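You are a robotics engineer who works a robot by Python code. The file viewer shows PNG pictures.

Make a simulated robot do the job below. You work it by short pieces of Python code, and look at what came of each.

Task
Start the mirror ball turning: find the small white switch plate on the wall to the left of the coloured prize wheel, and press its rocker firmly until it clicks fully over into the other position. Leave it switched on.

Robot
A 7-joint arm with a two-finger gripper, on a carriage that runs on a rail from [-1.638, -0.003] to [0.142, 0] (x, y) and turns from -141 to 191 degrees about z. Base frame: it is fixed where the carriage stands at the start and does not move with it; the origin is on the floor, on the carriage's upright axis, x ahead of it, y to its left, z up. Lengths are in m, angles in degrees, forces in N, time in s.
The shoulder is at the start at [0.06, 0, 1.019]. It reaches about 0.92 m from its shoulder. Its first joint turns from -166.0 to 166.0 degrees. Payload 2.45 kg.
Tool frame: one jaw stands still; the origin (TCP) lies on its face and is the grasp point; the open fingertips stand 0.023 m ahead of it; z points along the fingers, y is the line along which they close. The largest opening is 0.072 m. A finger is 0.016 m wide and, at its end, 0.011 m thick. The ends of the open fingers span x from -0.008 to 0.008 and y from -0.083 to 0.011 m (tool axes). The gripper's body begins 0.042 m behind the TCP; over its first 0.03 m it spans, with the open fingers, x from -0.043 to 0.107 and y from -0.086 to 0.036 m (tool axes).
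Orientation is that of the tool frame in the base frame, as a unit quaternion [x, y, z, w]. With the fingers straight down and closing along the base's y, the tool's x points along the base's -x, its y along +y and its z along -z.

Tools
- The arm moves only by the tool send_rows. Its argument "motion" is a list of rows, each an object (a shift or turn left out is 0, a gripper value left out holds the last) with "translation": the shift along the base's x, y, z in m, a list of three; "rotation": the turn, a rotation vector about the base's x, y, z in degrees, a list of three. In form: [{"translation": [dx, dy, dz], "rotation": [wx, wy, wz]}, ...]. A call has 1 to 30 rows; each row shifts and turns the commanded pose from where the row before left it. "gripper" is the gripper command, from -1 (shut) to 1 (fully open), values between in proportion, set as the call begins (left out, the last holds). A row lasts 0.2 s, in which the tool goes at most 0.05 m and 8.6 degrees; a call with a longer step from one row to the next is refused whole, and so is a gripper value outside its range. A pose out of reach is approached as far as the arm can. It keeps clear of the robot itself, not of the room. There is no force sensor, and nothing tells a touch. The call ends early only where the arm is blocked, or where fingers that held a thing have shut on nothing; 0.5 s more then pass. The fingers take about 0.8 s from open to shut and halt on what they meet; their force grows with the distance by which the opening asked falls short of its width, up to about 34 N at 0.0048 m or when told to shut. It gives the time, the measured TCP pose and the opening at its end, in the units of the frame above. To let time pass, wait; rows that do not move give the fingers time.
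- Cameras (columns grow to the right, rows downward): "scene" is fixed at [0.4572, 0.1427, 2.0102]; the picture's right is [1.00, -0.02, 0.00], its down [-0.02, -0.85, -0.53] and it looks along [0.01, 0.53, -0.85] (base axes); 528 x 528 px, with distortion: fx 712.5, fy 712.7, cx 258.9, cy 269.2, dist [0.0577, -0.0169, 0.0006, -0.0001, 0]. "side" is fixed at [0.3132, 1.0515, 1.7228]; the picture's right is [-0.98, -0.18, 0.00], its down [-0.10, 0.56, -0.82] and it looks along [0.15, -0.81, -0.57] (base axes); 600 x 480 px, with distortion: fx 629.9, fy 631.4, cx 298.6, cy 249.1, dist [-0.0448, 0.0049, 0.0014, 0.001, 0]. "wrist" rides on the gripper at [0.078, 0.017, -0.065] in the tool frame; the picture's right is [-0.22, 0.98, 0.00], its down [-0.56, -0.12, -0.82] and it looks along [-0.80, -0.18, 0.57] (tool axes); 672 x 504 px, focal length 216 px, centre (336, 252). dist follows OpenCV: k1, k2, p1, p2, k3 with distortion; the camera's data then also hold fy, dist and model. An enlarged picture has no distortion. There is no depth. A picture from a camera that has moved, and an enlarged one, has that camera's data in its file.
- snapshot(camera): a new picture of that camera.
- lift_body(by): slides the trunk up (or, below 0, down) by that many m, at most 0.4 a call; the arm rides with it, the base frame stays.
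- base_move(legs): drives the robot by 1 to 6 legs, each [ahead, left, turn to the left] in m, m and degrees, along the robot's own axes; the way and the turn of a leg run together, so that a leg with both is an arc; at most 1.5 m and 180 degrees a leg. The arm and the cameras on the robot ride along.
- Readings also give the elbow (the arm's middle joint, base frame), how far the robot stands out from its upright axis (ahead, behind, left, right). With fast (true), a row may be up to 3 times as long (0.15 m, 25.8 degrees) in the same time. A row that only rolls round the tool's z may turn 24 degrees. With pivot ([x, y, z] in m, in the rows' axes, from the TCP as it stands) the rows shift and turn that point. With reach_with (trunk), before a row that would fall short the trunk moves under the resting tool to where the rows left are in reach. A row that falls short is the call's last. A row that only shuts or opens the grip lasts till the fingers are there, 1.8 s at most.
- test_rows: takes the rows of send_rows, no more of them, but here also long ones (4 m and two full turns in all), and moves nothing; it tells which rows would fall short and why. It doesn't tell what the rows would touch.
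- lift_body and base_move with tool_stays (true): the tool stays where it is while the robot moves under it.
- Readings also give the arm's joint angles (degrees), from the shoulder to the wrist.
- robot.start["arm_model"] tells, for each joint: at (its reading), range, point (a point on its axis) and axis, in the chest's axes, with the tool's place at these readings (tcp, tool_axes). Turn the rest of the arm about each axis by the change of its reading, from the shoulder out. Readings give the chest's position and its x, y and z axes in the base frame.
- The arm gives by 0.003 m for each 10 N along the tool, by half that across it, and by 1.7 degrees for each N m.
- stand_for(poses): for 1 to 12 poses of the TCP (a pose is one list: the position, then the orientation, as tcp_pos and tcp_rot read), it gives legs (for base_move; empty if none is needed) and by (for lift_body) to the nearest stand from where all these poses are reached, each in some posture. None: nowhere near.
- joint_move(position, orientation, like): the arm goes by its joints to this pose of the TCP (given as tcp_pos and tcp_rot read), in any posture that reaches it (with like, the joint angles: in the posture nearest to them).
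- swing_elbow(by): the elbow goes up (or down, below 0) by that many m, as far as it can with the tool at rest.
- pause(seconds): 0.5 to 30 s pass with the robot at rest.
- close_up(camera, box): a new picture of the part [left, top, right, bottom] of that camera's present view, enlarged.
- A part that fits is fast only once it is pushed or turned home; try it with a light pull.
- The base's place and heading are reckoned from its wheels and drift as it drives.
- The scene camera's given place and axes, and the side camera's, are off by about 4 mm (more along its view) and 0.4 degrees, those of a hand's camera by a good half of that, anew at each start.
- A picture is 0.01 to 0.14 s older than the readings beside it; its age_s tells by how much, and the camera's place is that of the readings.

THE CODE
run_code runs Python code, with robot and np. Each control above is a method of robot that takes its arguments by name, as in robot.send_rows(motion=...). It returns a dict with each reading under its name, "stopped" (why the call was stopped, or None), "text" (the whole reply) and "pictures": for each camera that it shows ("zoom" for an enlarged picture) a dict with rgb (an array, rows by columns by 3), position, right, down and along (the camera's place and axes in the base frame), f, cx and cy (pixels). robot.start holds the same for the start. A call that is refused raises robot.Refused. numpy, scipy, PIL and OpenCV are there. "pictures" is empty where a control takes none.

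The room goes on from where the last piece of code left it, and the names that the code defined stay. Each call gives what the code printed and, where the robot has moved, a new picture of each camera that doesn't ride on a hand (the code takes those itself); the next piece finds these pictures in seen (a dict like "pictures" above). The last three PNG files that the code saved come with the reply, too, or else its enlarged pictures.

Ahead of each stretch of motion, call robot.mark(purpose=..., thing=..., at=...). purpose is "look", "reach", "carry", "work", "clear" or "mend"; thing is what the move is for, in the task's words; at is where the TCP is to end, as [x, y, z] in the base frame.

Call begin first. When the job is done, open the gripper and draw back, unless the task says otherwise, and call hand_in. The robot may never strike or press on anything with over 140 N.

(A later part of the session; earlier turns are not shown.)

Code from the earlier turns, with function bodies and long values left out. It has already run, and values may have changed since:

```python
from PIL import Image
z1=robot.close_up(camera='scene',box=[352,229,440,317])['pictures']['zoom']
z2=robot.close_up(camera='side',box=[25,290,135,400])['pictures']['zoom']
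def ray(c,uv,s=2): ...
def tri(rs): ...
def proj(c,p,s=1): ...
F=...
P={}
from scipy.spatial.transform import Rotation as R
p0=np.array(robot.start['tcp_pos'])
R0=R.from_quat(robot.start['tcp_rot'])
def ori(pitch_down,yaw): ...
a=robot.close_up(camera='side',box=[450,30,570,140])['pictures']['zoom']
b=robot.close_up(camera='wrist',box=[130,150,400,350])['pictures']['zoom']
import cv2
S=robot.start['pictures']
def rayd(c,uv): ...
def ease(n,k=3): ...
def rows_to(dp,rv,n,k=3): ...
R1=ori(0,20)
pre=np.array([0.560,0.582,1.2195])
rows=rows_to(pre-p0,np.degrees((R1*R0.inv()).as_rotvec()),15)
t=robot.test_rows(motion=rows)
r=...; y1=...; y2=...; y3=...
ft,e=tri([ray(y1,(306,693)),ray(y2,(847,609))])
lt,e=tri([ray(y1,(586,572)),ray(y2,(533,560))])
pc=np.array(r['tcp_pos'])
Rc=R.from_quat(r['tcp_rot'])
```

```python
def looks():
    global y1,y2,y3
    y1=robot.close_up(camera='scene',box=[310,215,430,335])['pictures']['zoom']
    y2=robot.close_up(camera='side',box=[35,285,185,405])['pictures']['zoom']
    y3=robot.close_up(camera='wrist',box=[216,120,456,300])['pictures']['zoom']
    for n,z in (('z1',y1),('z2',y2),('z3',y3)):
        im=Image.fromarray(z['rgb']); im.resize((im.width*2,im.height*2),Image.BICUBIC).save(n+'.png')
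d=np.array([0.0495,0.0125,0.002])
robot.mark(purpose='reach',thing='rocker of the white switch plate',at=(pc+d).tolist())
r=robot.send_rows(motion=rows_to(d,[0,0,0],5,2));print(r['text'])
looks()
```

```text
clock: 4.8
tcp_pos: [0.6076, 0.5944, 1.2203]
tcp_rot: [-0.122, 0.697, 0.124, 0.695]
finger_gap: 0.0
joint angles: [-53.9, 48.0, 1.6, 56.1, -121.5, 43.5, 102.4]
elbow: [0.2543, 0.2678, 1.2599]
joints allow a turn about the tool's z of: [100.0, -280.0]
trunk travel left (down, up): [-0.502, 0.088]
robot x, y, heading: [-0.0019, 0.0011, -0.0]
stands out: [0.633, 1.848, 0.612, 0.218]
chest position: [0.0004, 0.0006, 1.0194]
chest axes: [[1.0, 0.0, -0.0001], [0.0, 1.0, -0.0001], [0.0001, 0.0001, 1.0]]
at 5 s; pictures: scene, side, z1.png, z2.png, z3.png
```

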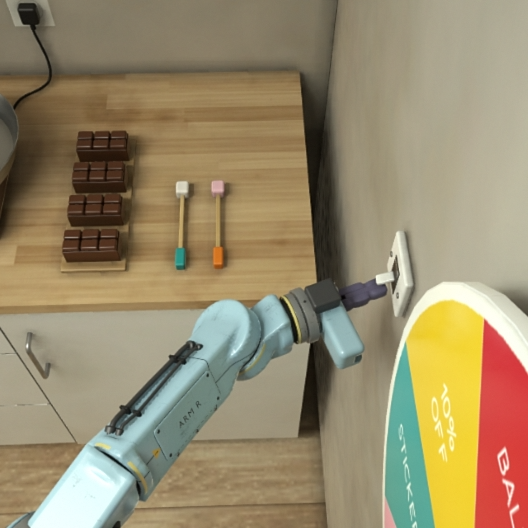

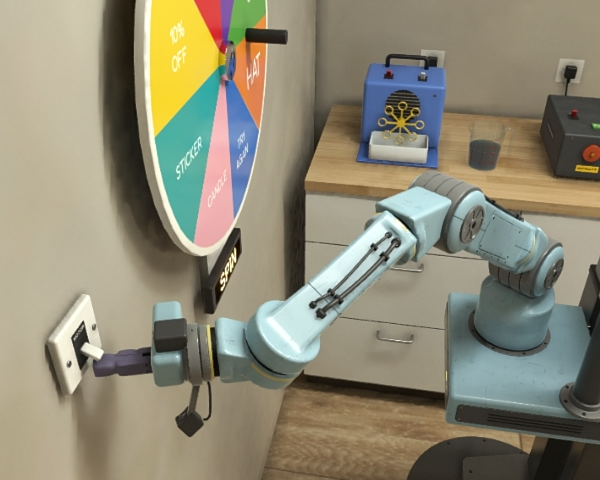

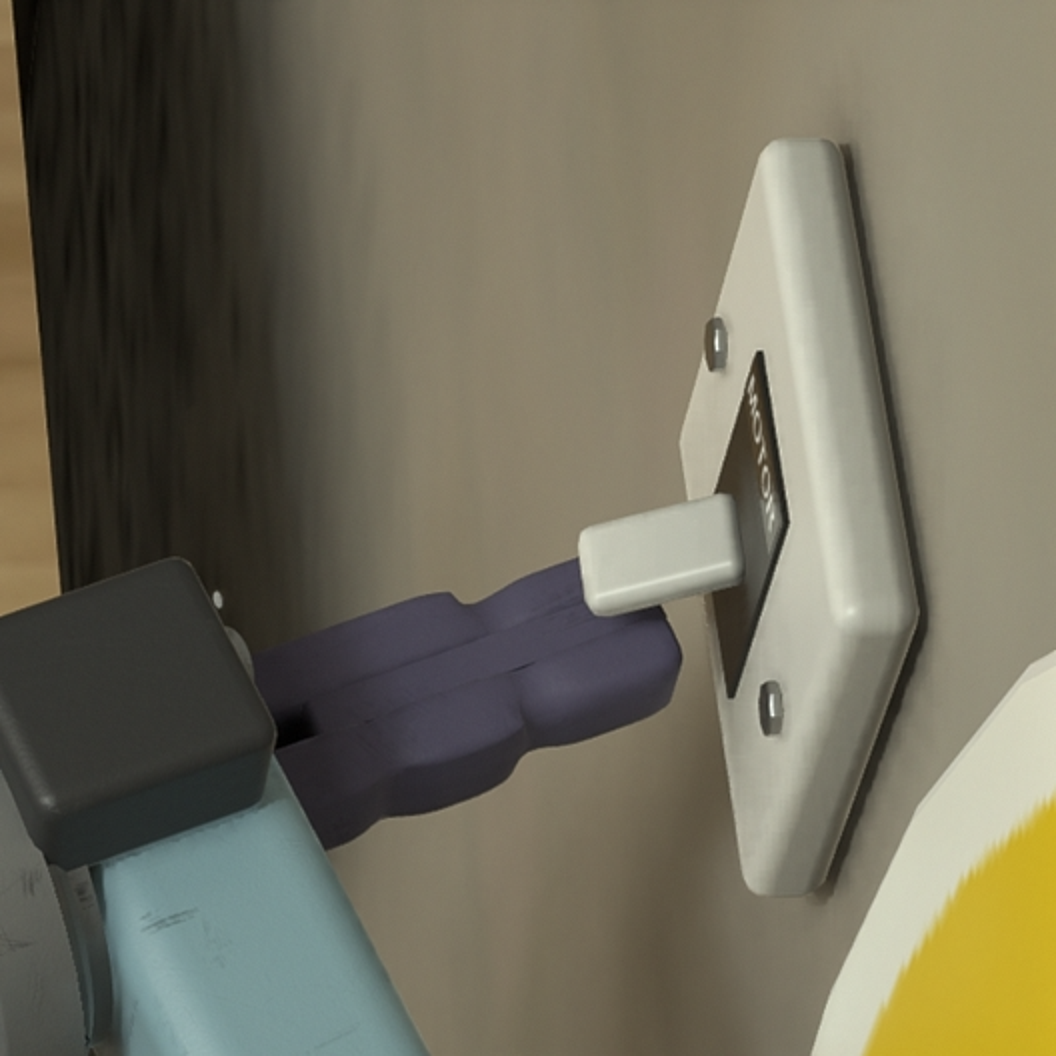

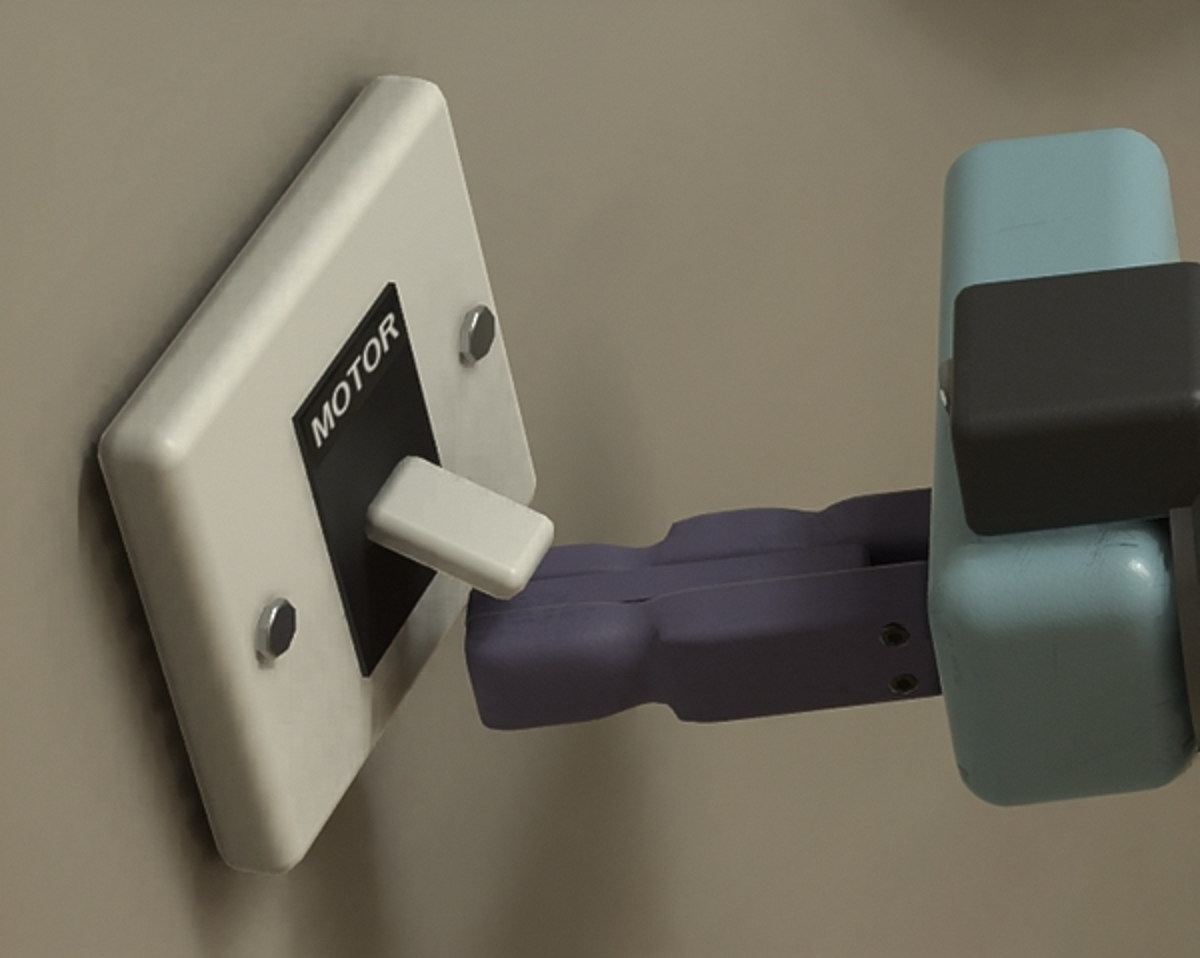

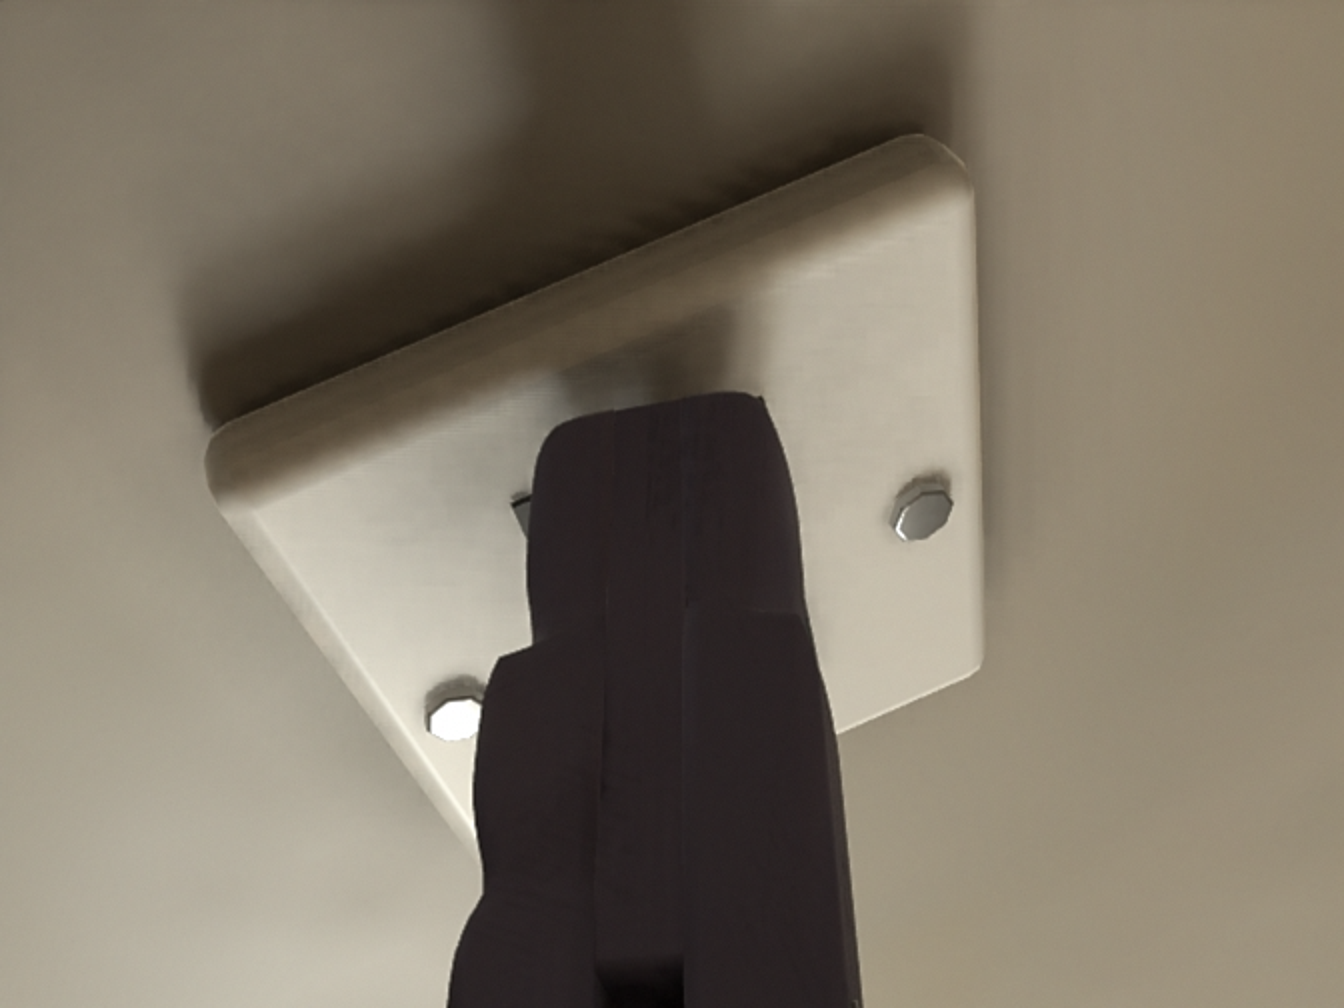

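```python
pc=np.array(r['tcp_pos'])
d=np.array([-0.002,0,0.025])
robot.mark(purpose='work',thing='rocker of the white switch plate',at=(pc+d).tolist())
r=robot.send_rows(motion=rows_to(d,[0,0,0],6,1));print(r['text'])
looks()
```

```text
clock: 6.2
tcp_pos: [0.6059, 0.5926, 1.2402]
tcp_rot: [-0.124, 0.7, 0.124, 0.692]
finger_gap: 0.0
joint angles: [-53.6, 47.3, 2.6, 53.6, -116.8, 42.8, 96.4]
elbow: [0.249, 0.262, 1.2645]
joints allow a turn about the tool's z of: [80.0, -270.0]
trunk travel left (down, up): [-0.502, 0.088]
robot x, y, heading: [-0.0019, 0.0011, -0.0]
stands out: [0.631, 1.848, 0.612, 0.219]
chest position: [0.0008, 0.0008, 1.0191]
chest axes: [[1.0, -0.0001, -0.0005], [0.0001, 1.0, -0.0003], [0.0005, 0.0003, 1.0]]
at 8 s; pictures: scene, side, z1.png, z2.png, z3.png
```

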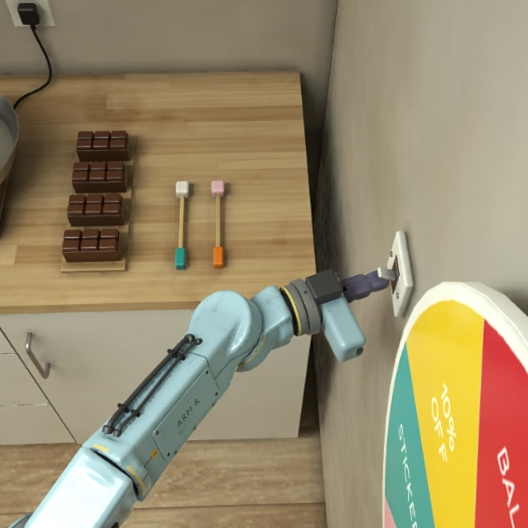

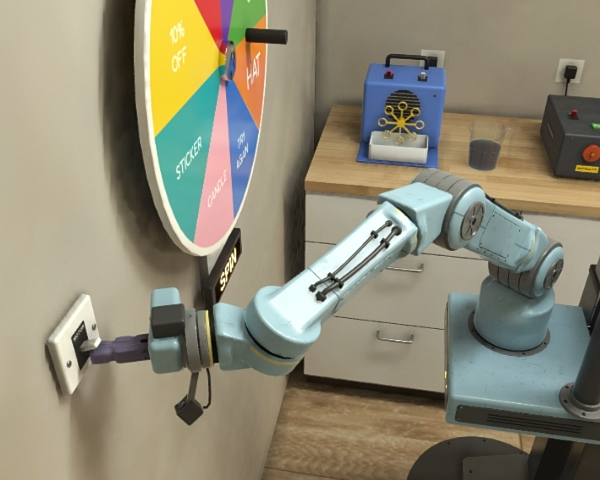

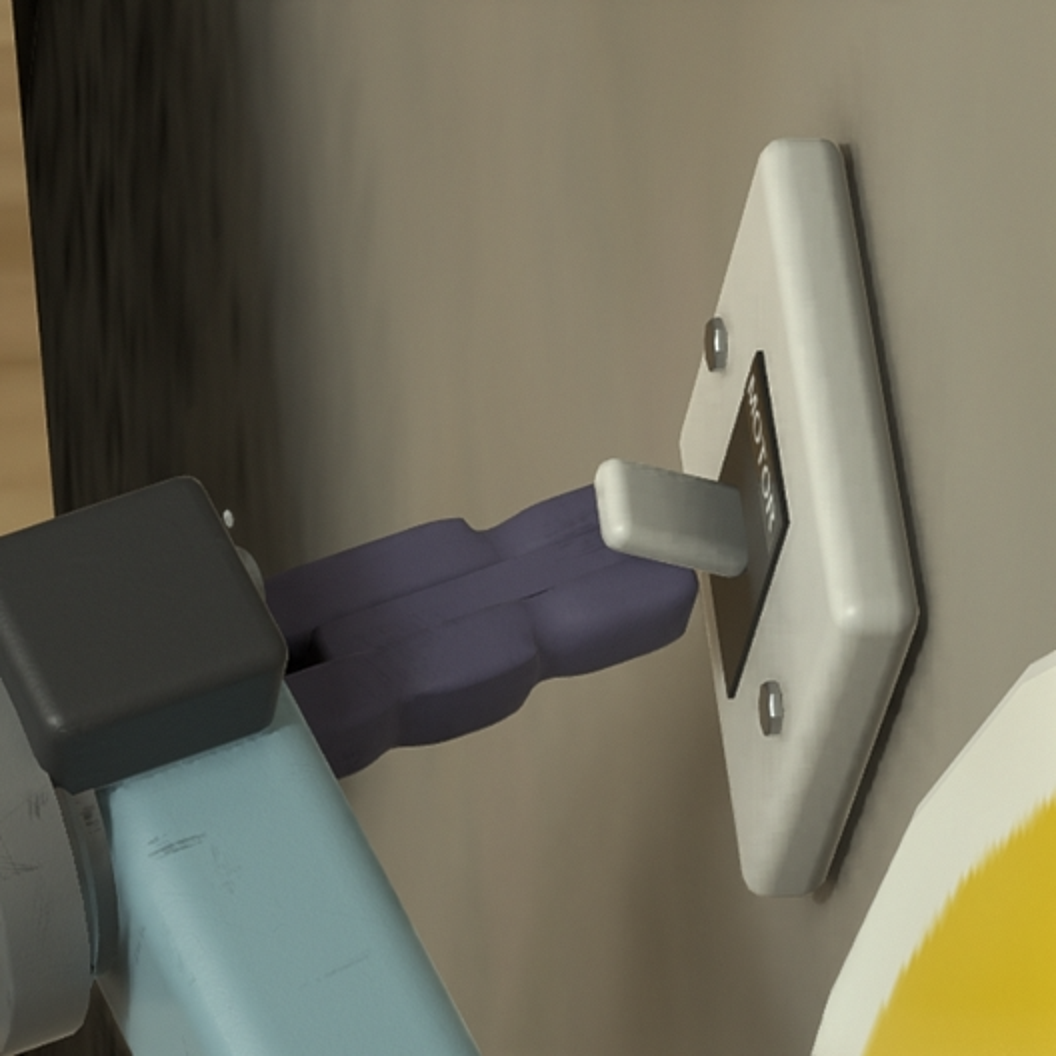

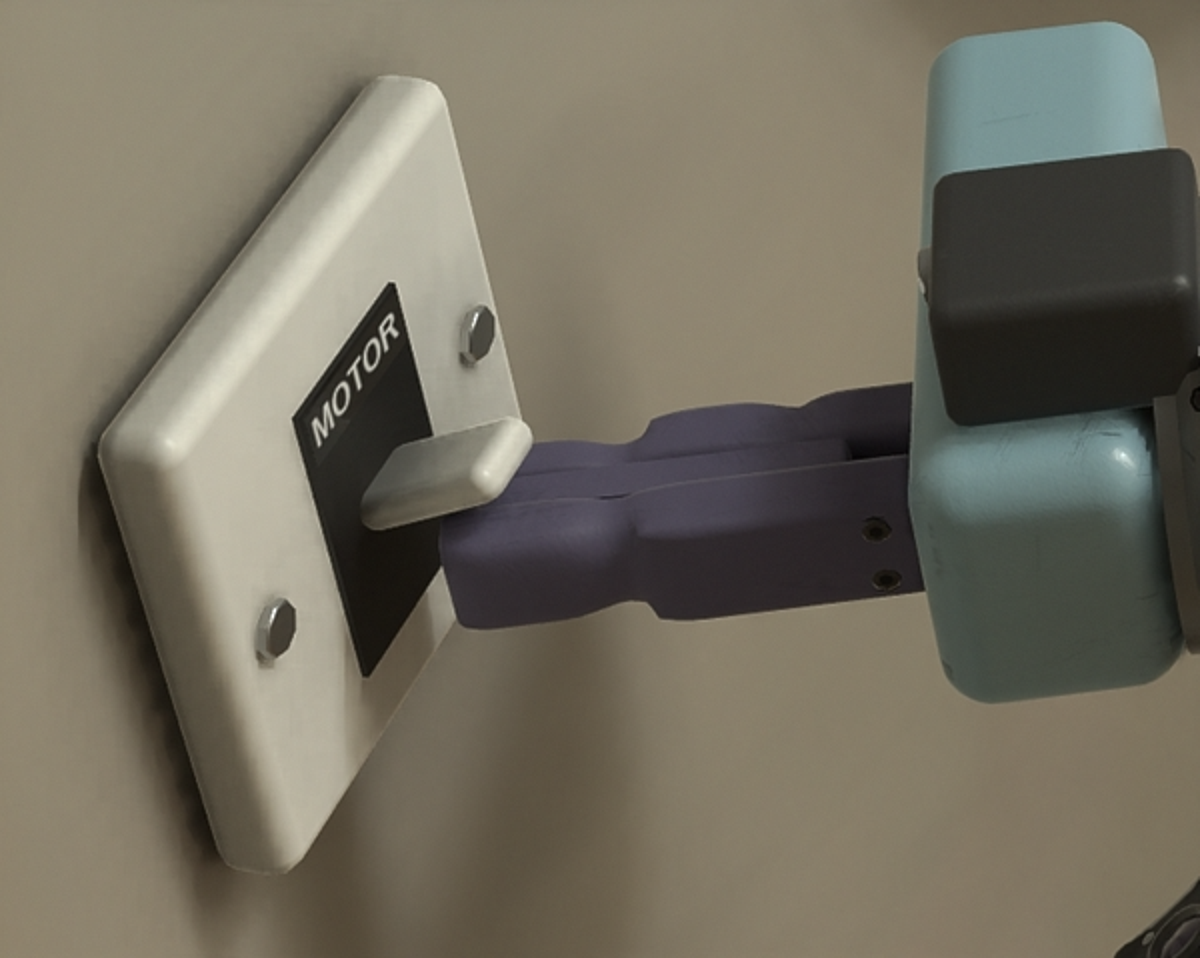

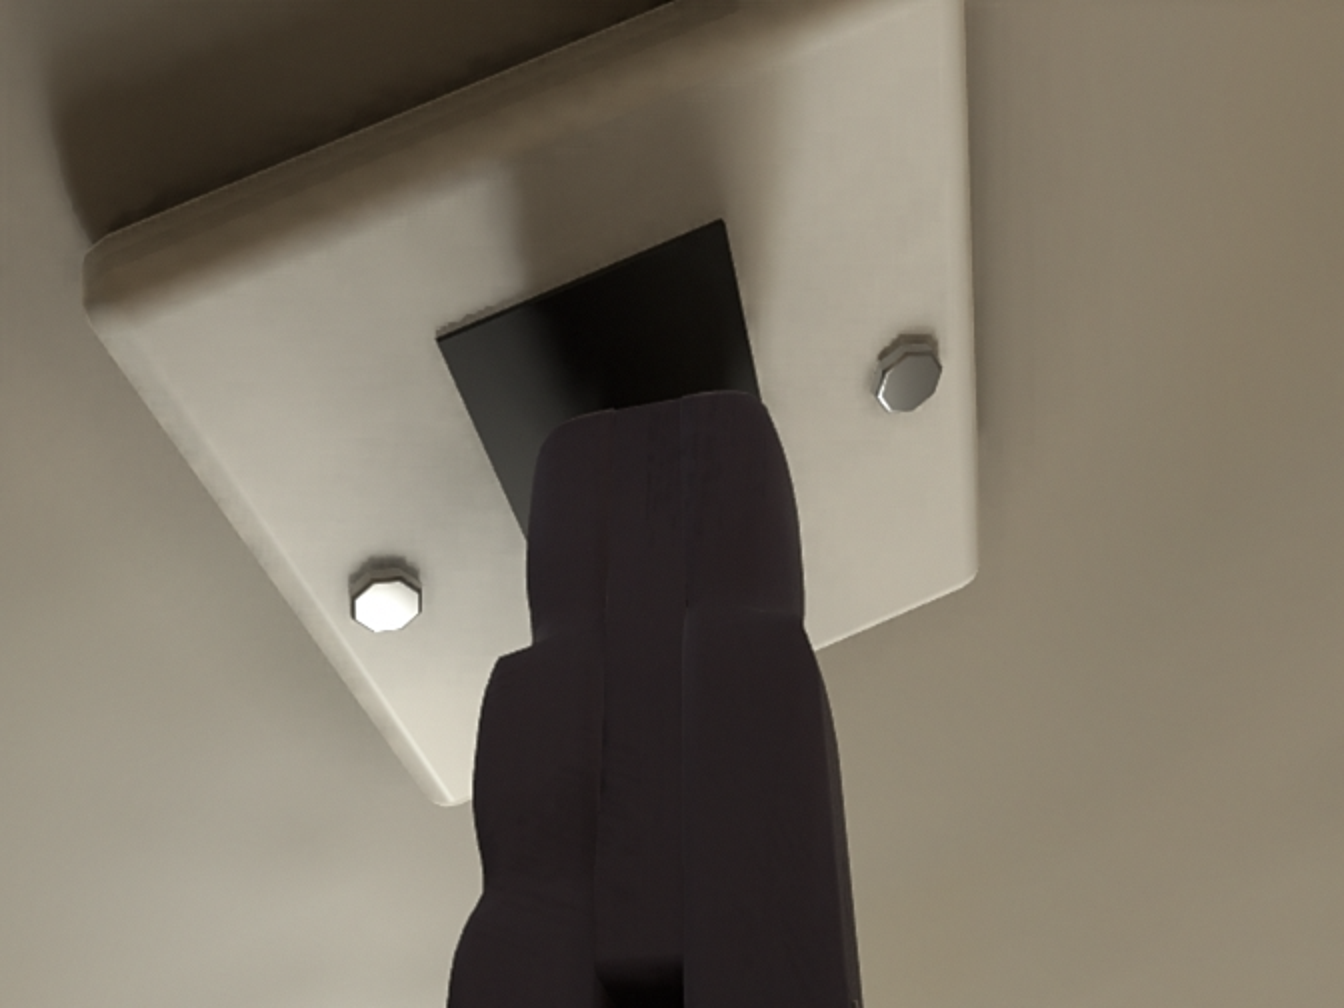

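```python
lt2,e=tri([ray(y1,(609,502)),ray(y2,(508,460))]);print('lever tip',lt2.round(4),e,'was',lt.round(4),'mid',((lt+lt2)/2).round(4))
print('black corners',[ (lambda o,d:(o+d*(0.6345-o[0])/d[0]).round(4))(*ray(z2,uv)) for uv in ((530,413),(607,696))])
```

```text
lever tip [0.6145 0.6054 1.2616] [array([-0.2, -0.1, -0.1]), array([0.2, 0.1, 0.1])] was [0.6141 0.6054 1.243 ] mid [0.6143 0.6054 1.2523]
black corners [array([0.6345, 0.6193, 1.2783]), array([0.6345, 0.6195, 1.231 ])]
at 8 s; pictures: none, as the robot has not moved
```

```python
pc=np.array(r['tcp_pos'])
d1=np.array([-0.04,-0.015,-0.012]);d2=np.array([-0.11,-0.06,0.0])
robot.mark(purpose='clear',thing='rocker of the white switch plate',at=(pc+d1+d2).tolist())
r=robot.send_rows(motion=[{'translation':[-0.006,-0.002,-0.007]},{'translation':[-0.015,-0.006,-0.004]},{'translation':[-0.019,-0.007,-0.001]}]);print(r['stopped'],r['tcp_pos'])
if not r['stopped']:
    r=robot.send_rows(motion=rows_to(d2,[0,0,0],5,1),gripper=1);print(r['text'])
looks()
```

```text
None [0.5657, 0.5783, 1.2322]
clock: 11.2
tcp_pos: [0.4551, 0.5199, 1.2352]
tcp_rot: [-0.121, 0.696, 0.125, 0.696]
finger_gap: 0.0715
joint angles: [-64.0, 25.9, -0.1, 95.0, -134.5, 60.5, 114.9]
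elbow: [0.1528, 0.1902, 1.3673]
joints allow a turn about the tool's z of: [90.0, -320.0]
trunk travel left (down, up): [-0.502, 0.088]
robot x, y, heading: [-0.0019, 0.0011, -0.0]
stands out: [0.505, 1.848, 0.538, 0.218]
chest position: [0.0004, 0.0005, 1.0194]
chest axes: [[1.0, 0.0, -0.0001], [0.0, 1.0, -0.0001], [0.0001, 0.0001, 1.0]]
at 13 s; pictures: scene, side, z1.png, z2.png, z3.png
```

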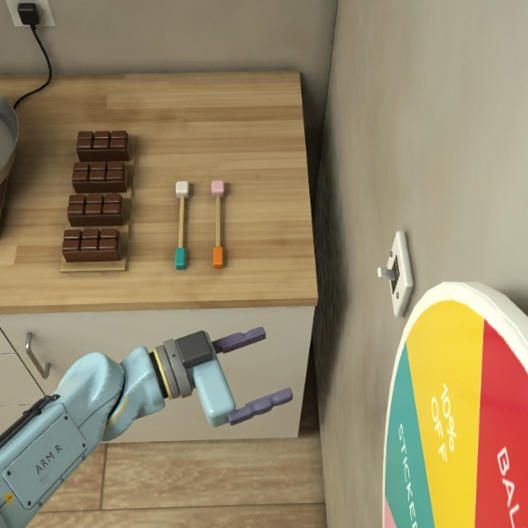

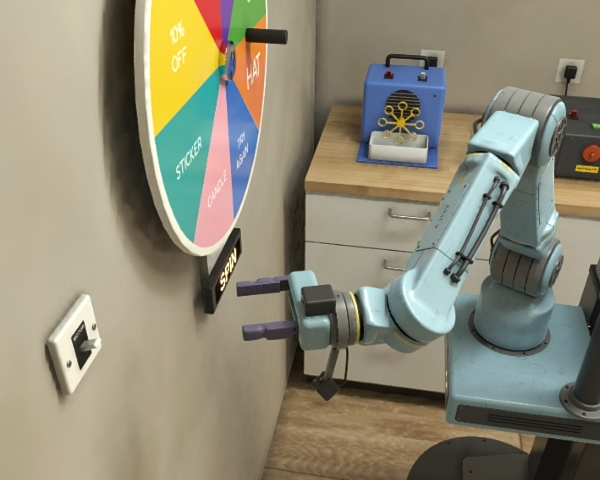

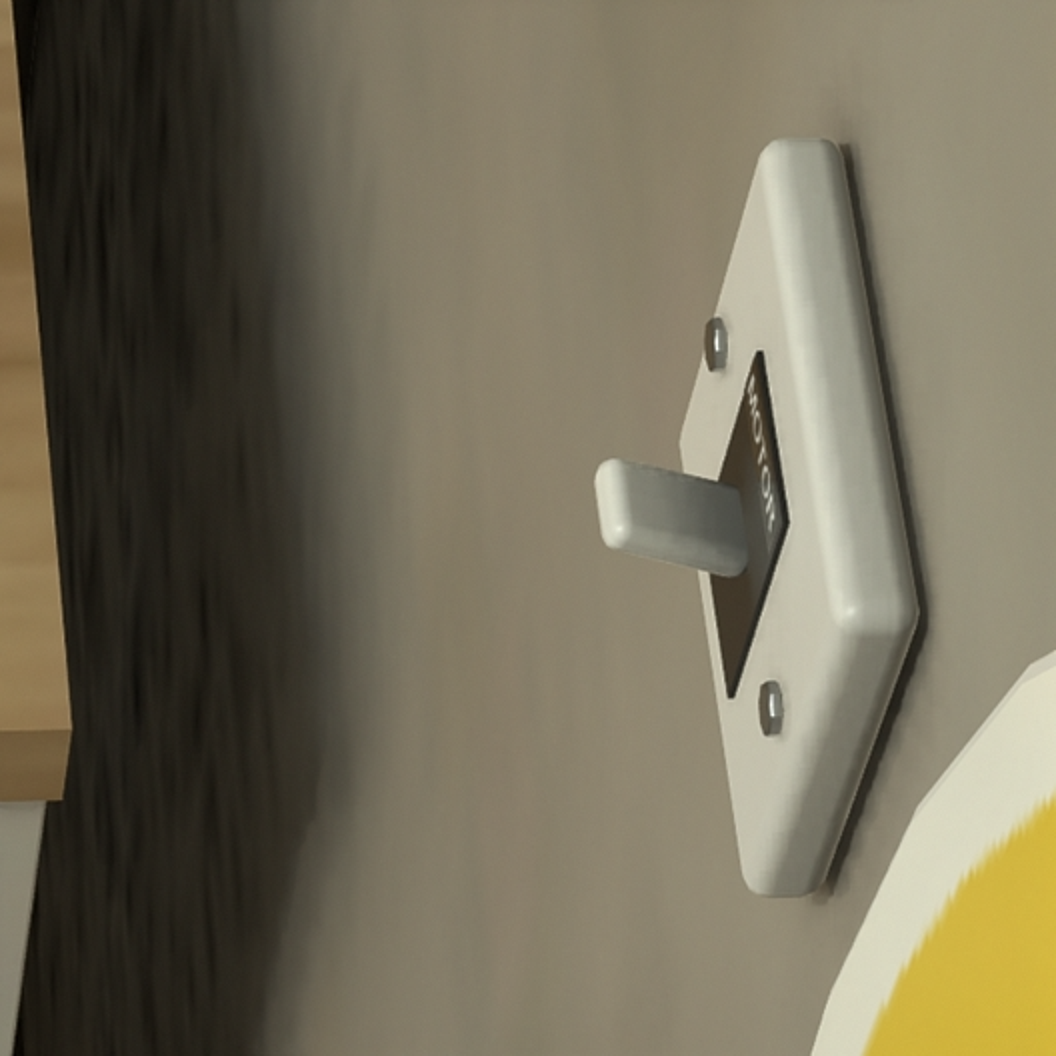

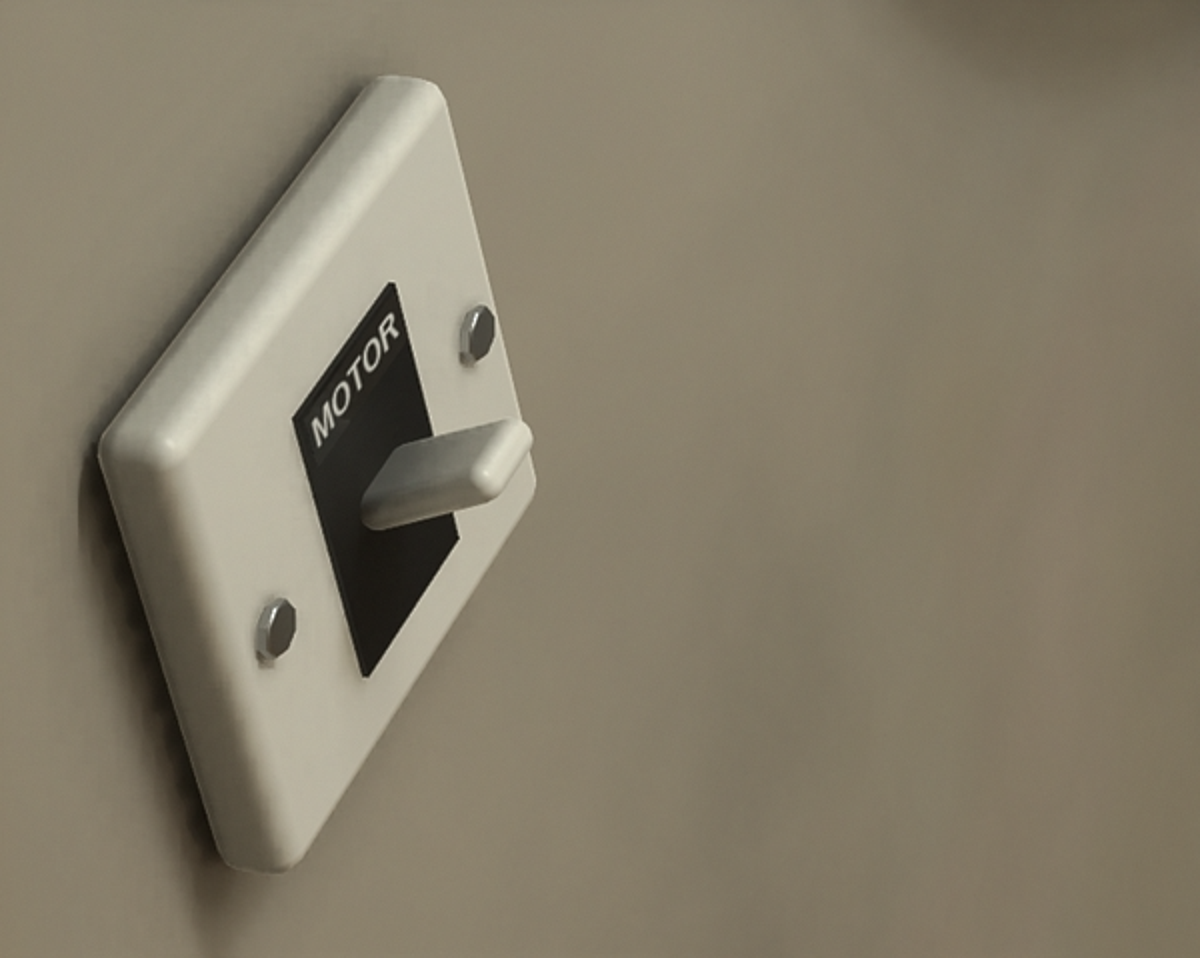

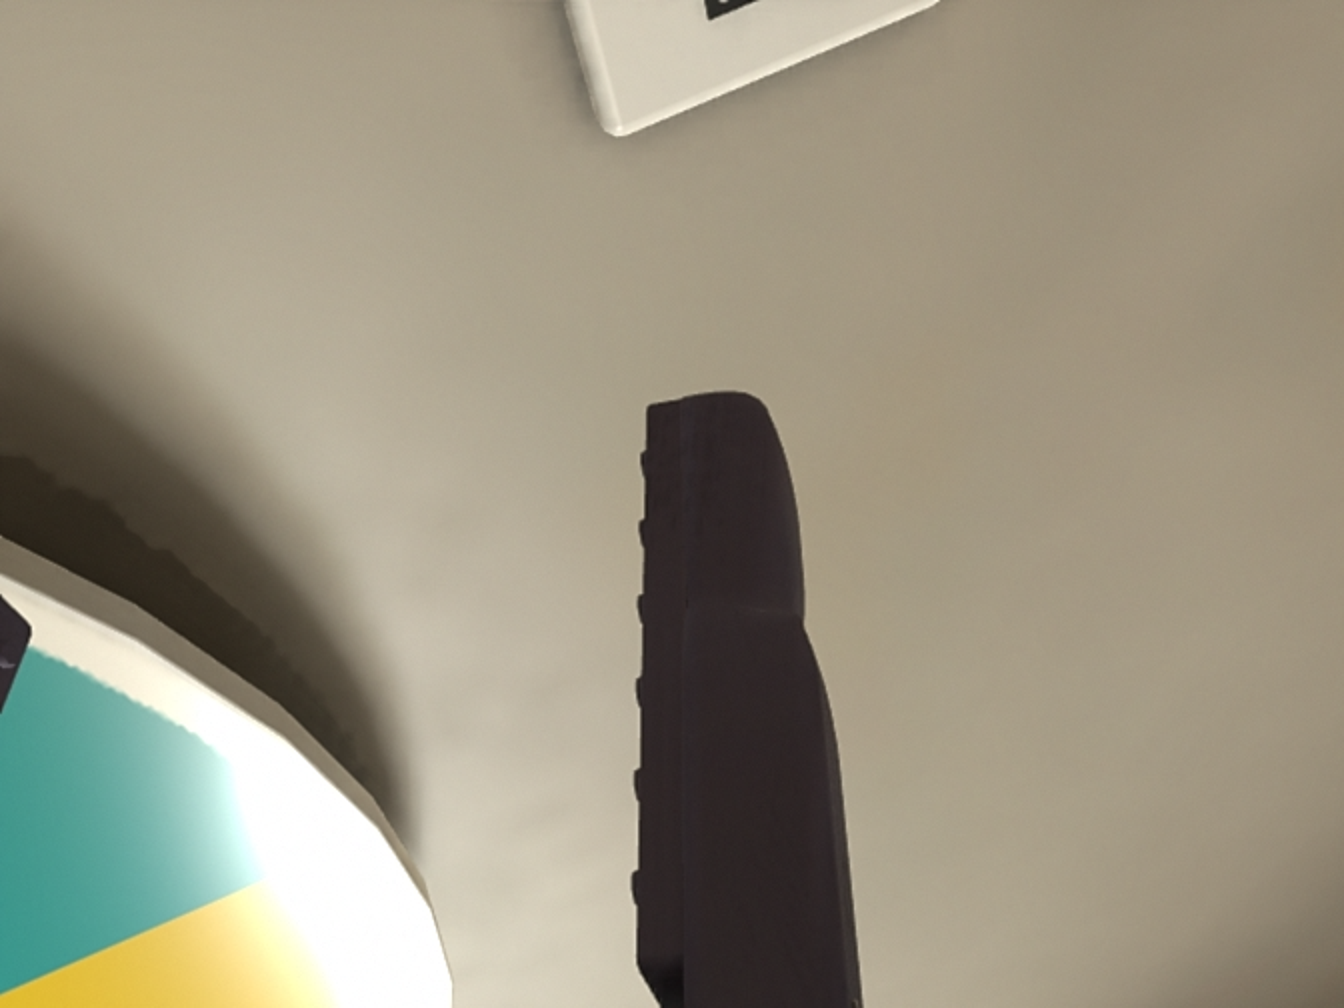

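```python
w=robot.snapshot(camera='wrist')['pictures']['wrist']
Image.fromarray(w['rgb']).resize((1344,1008),Image.BICUBIC).save('w.png')
```

```text
at 15 s; pictures: w.png
```

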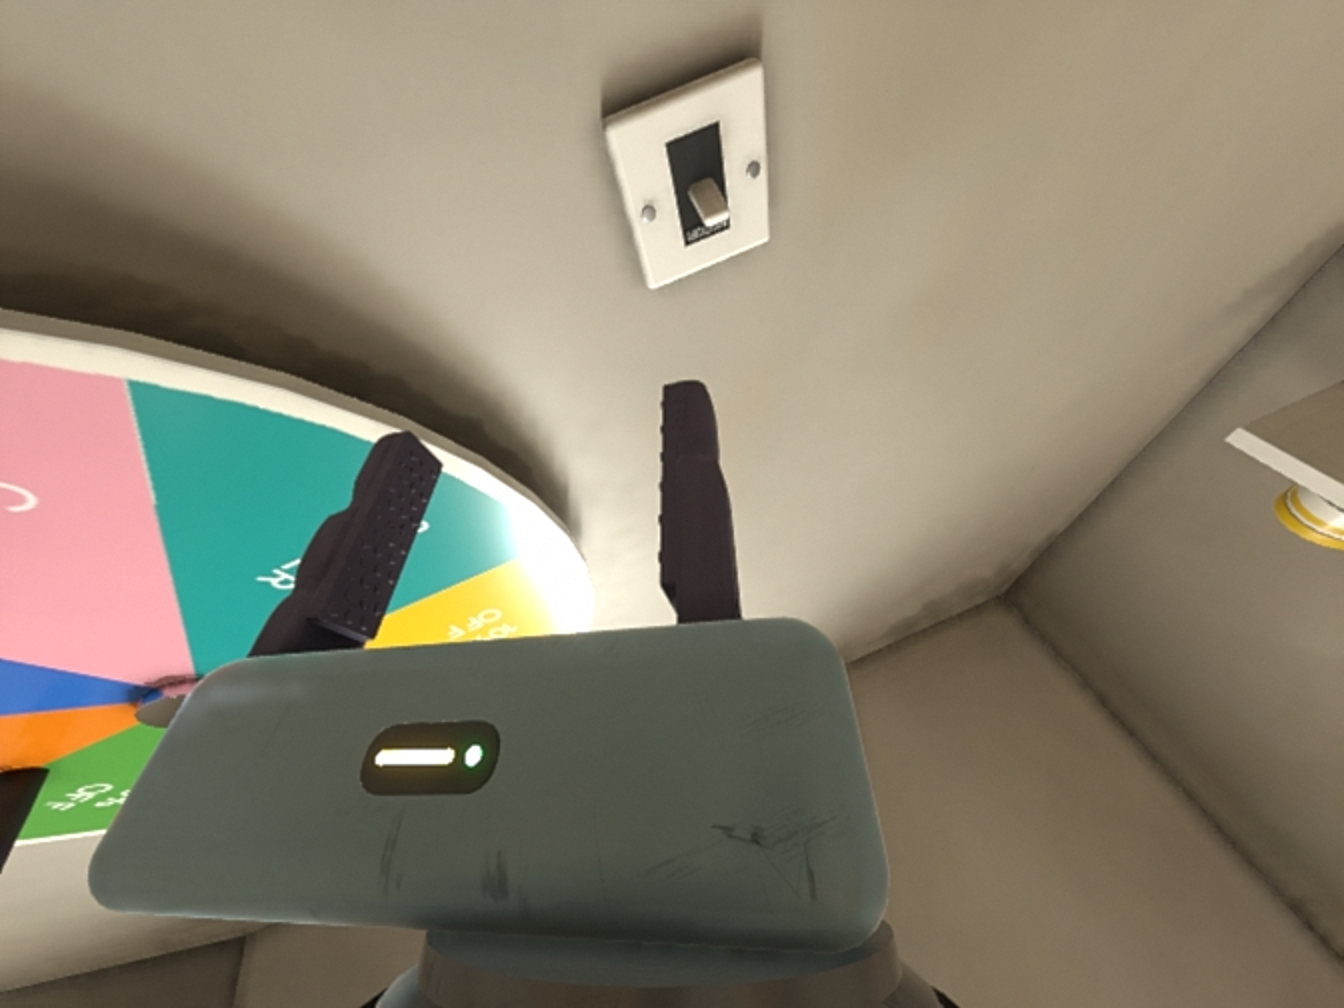

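Request:
hand_in()

```text
Handed in.
```

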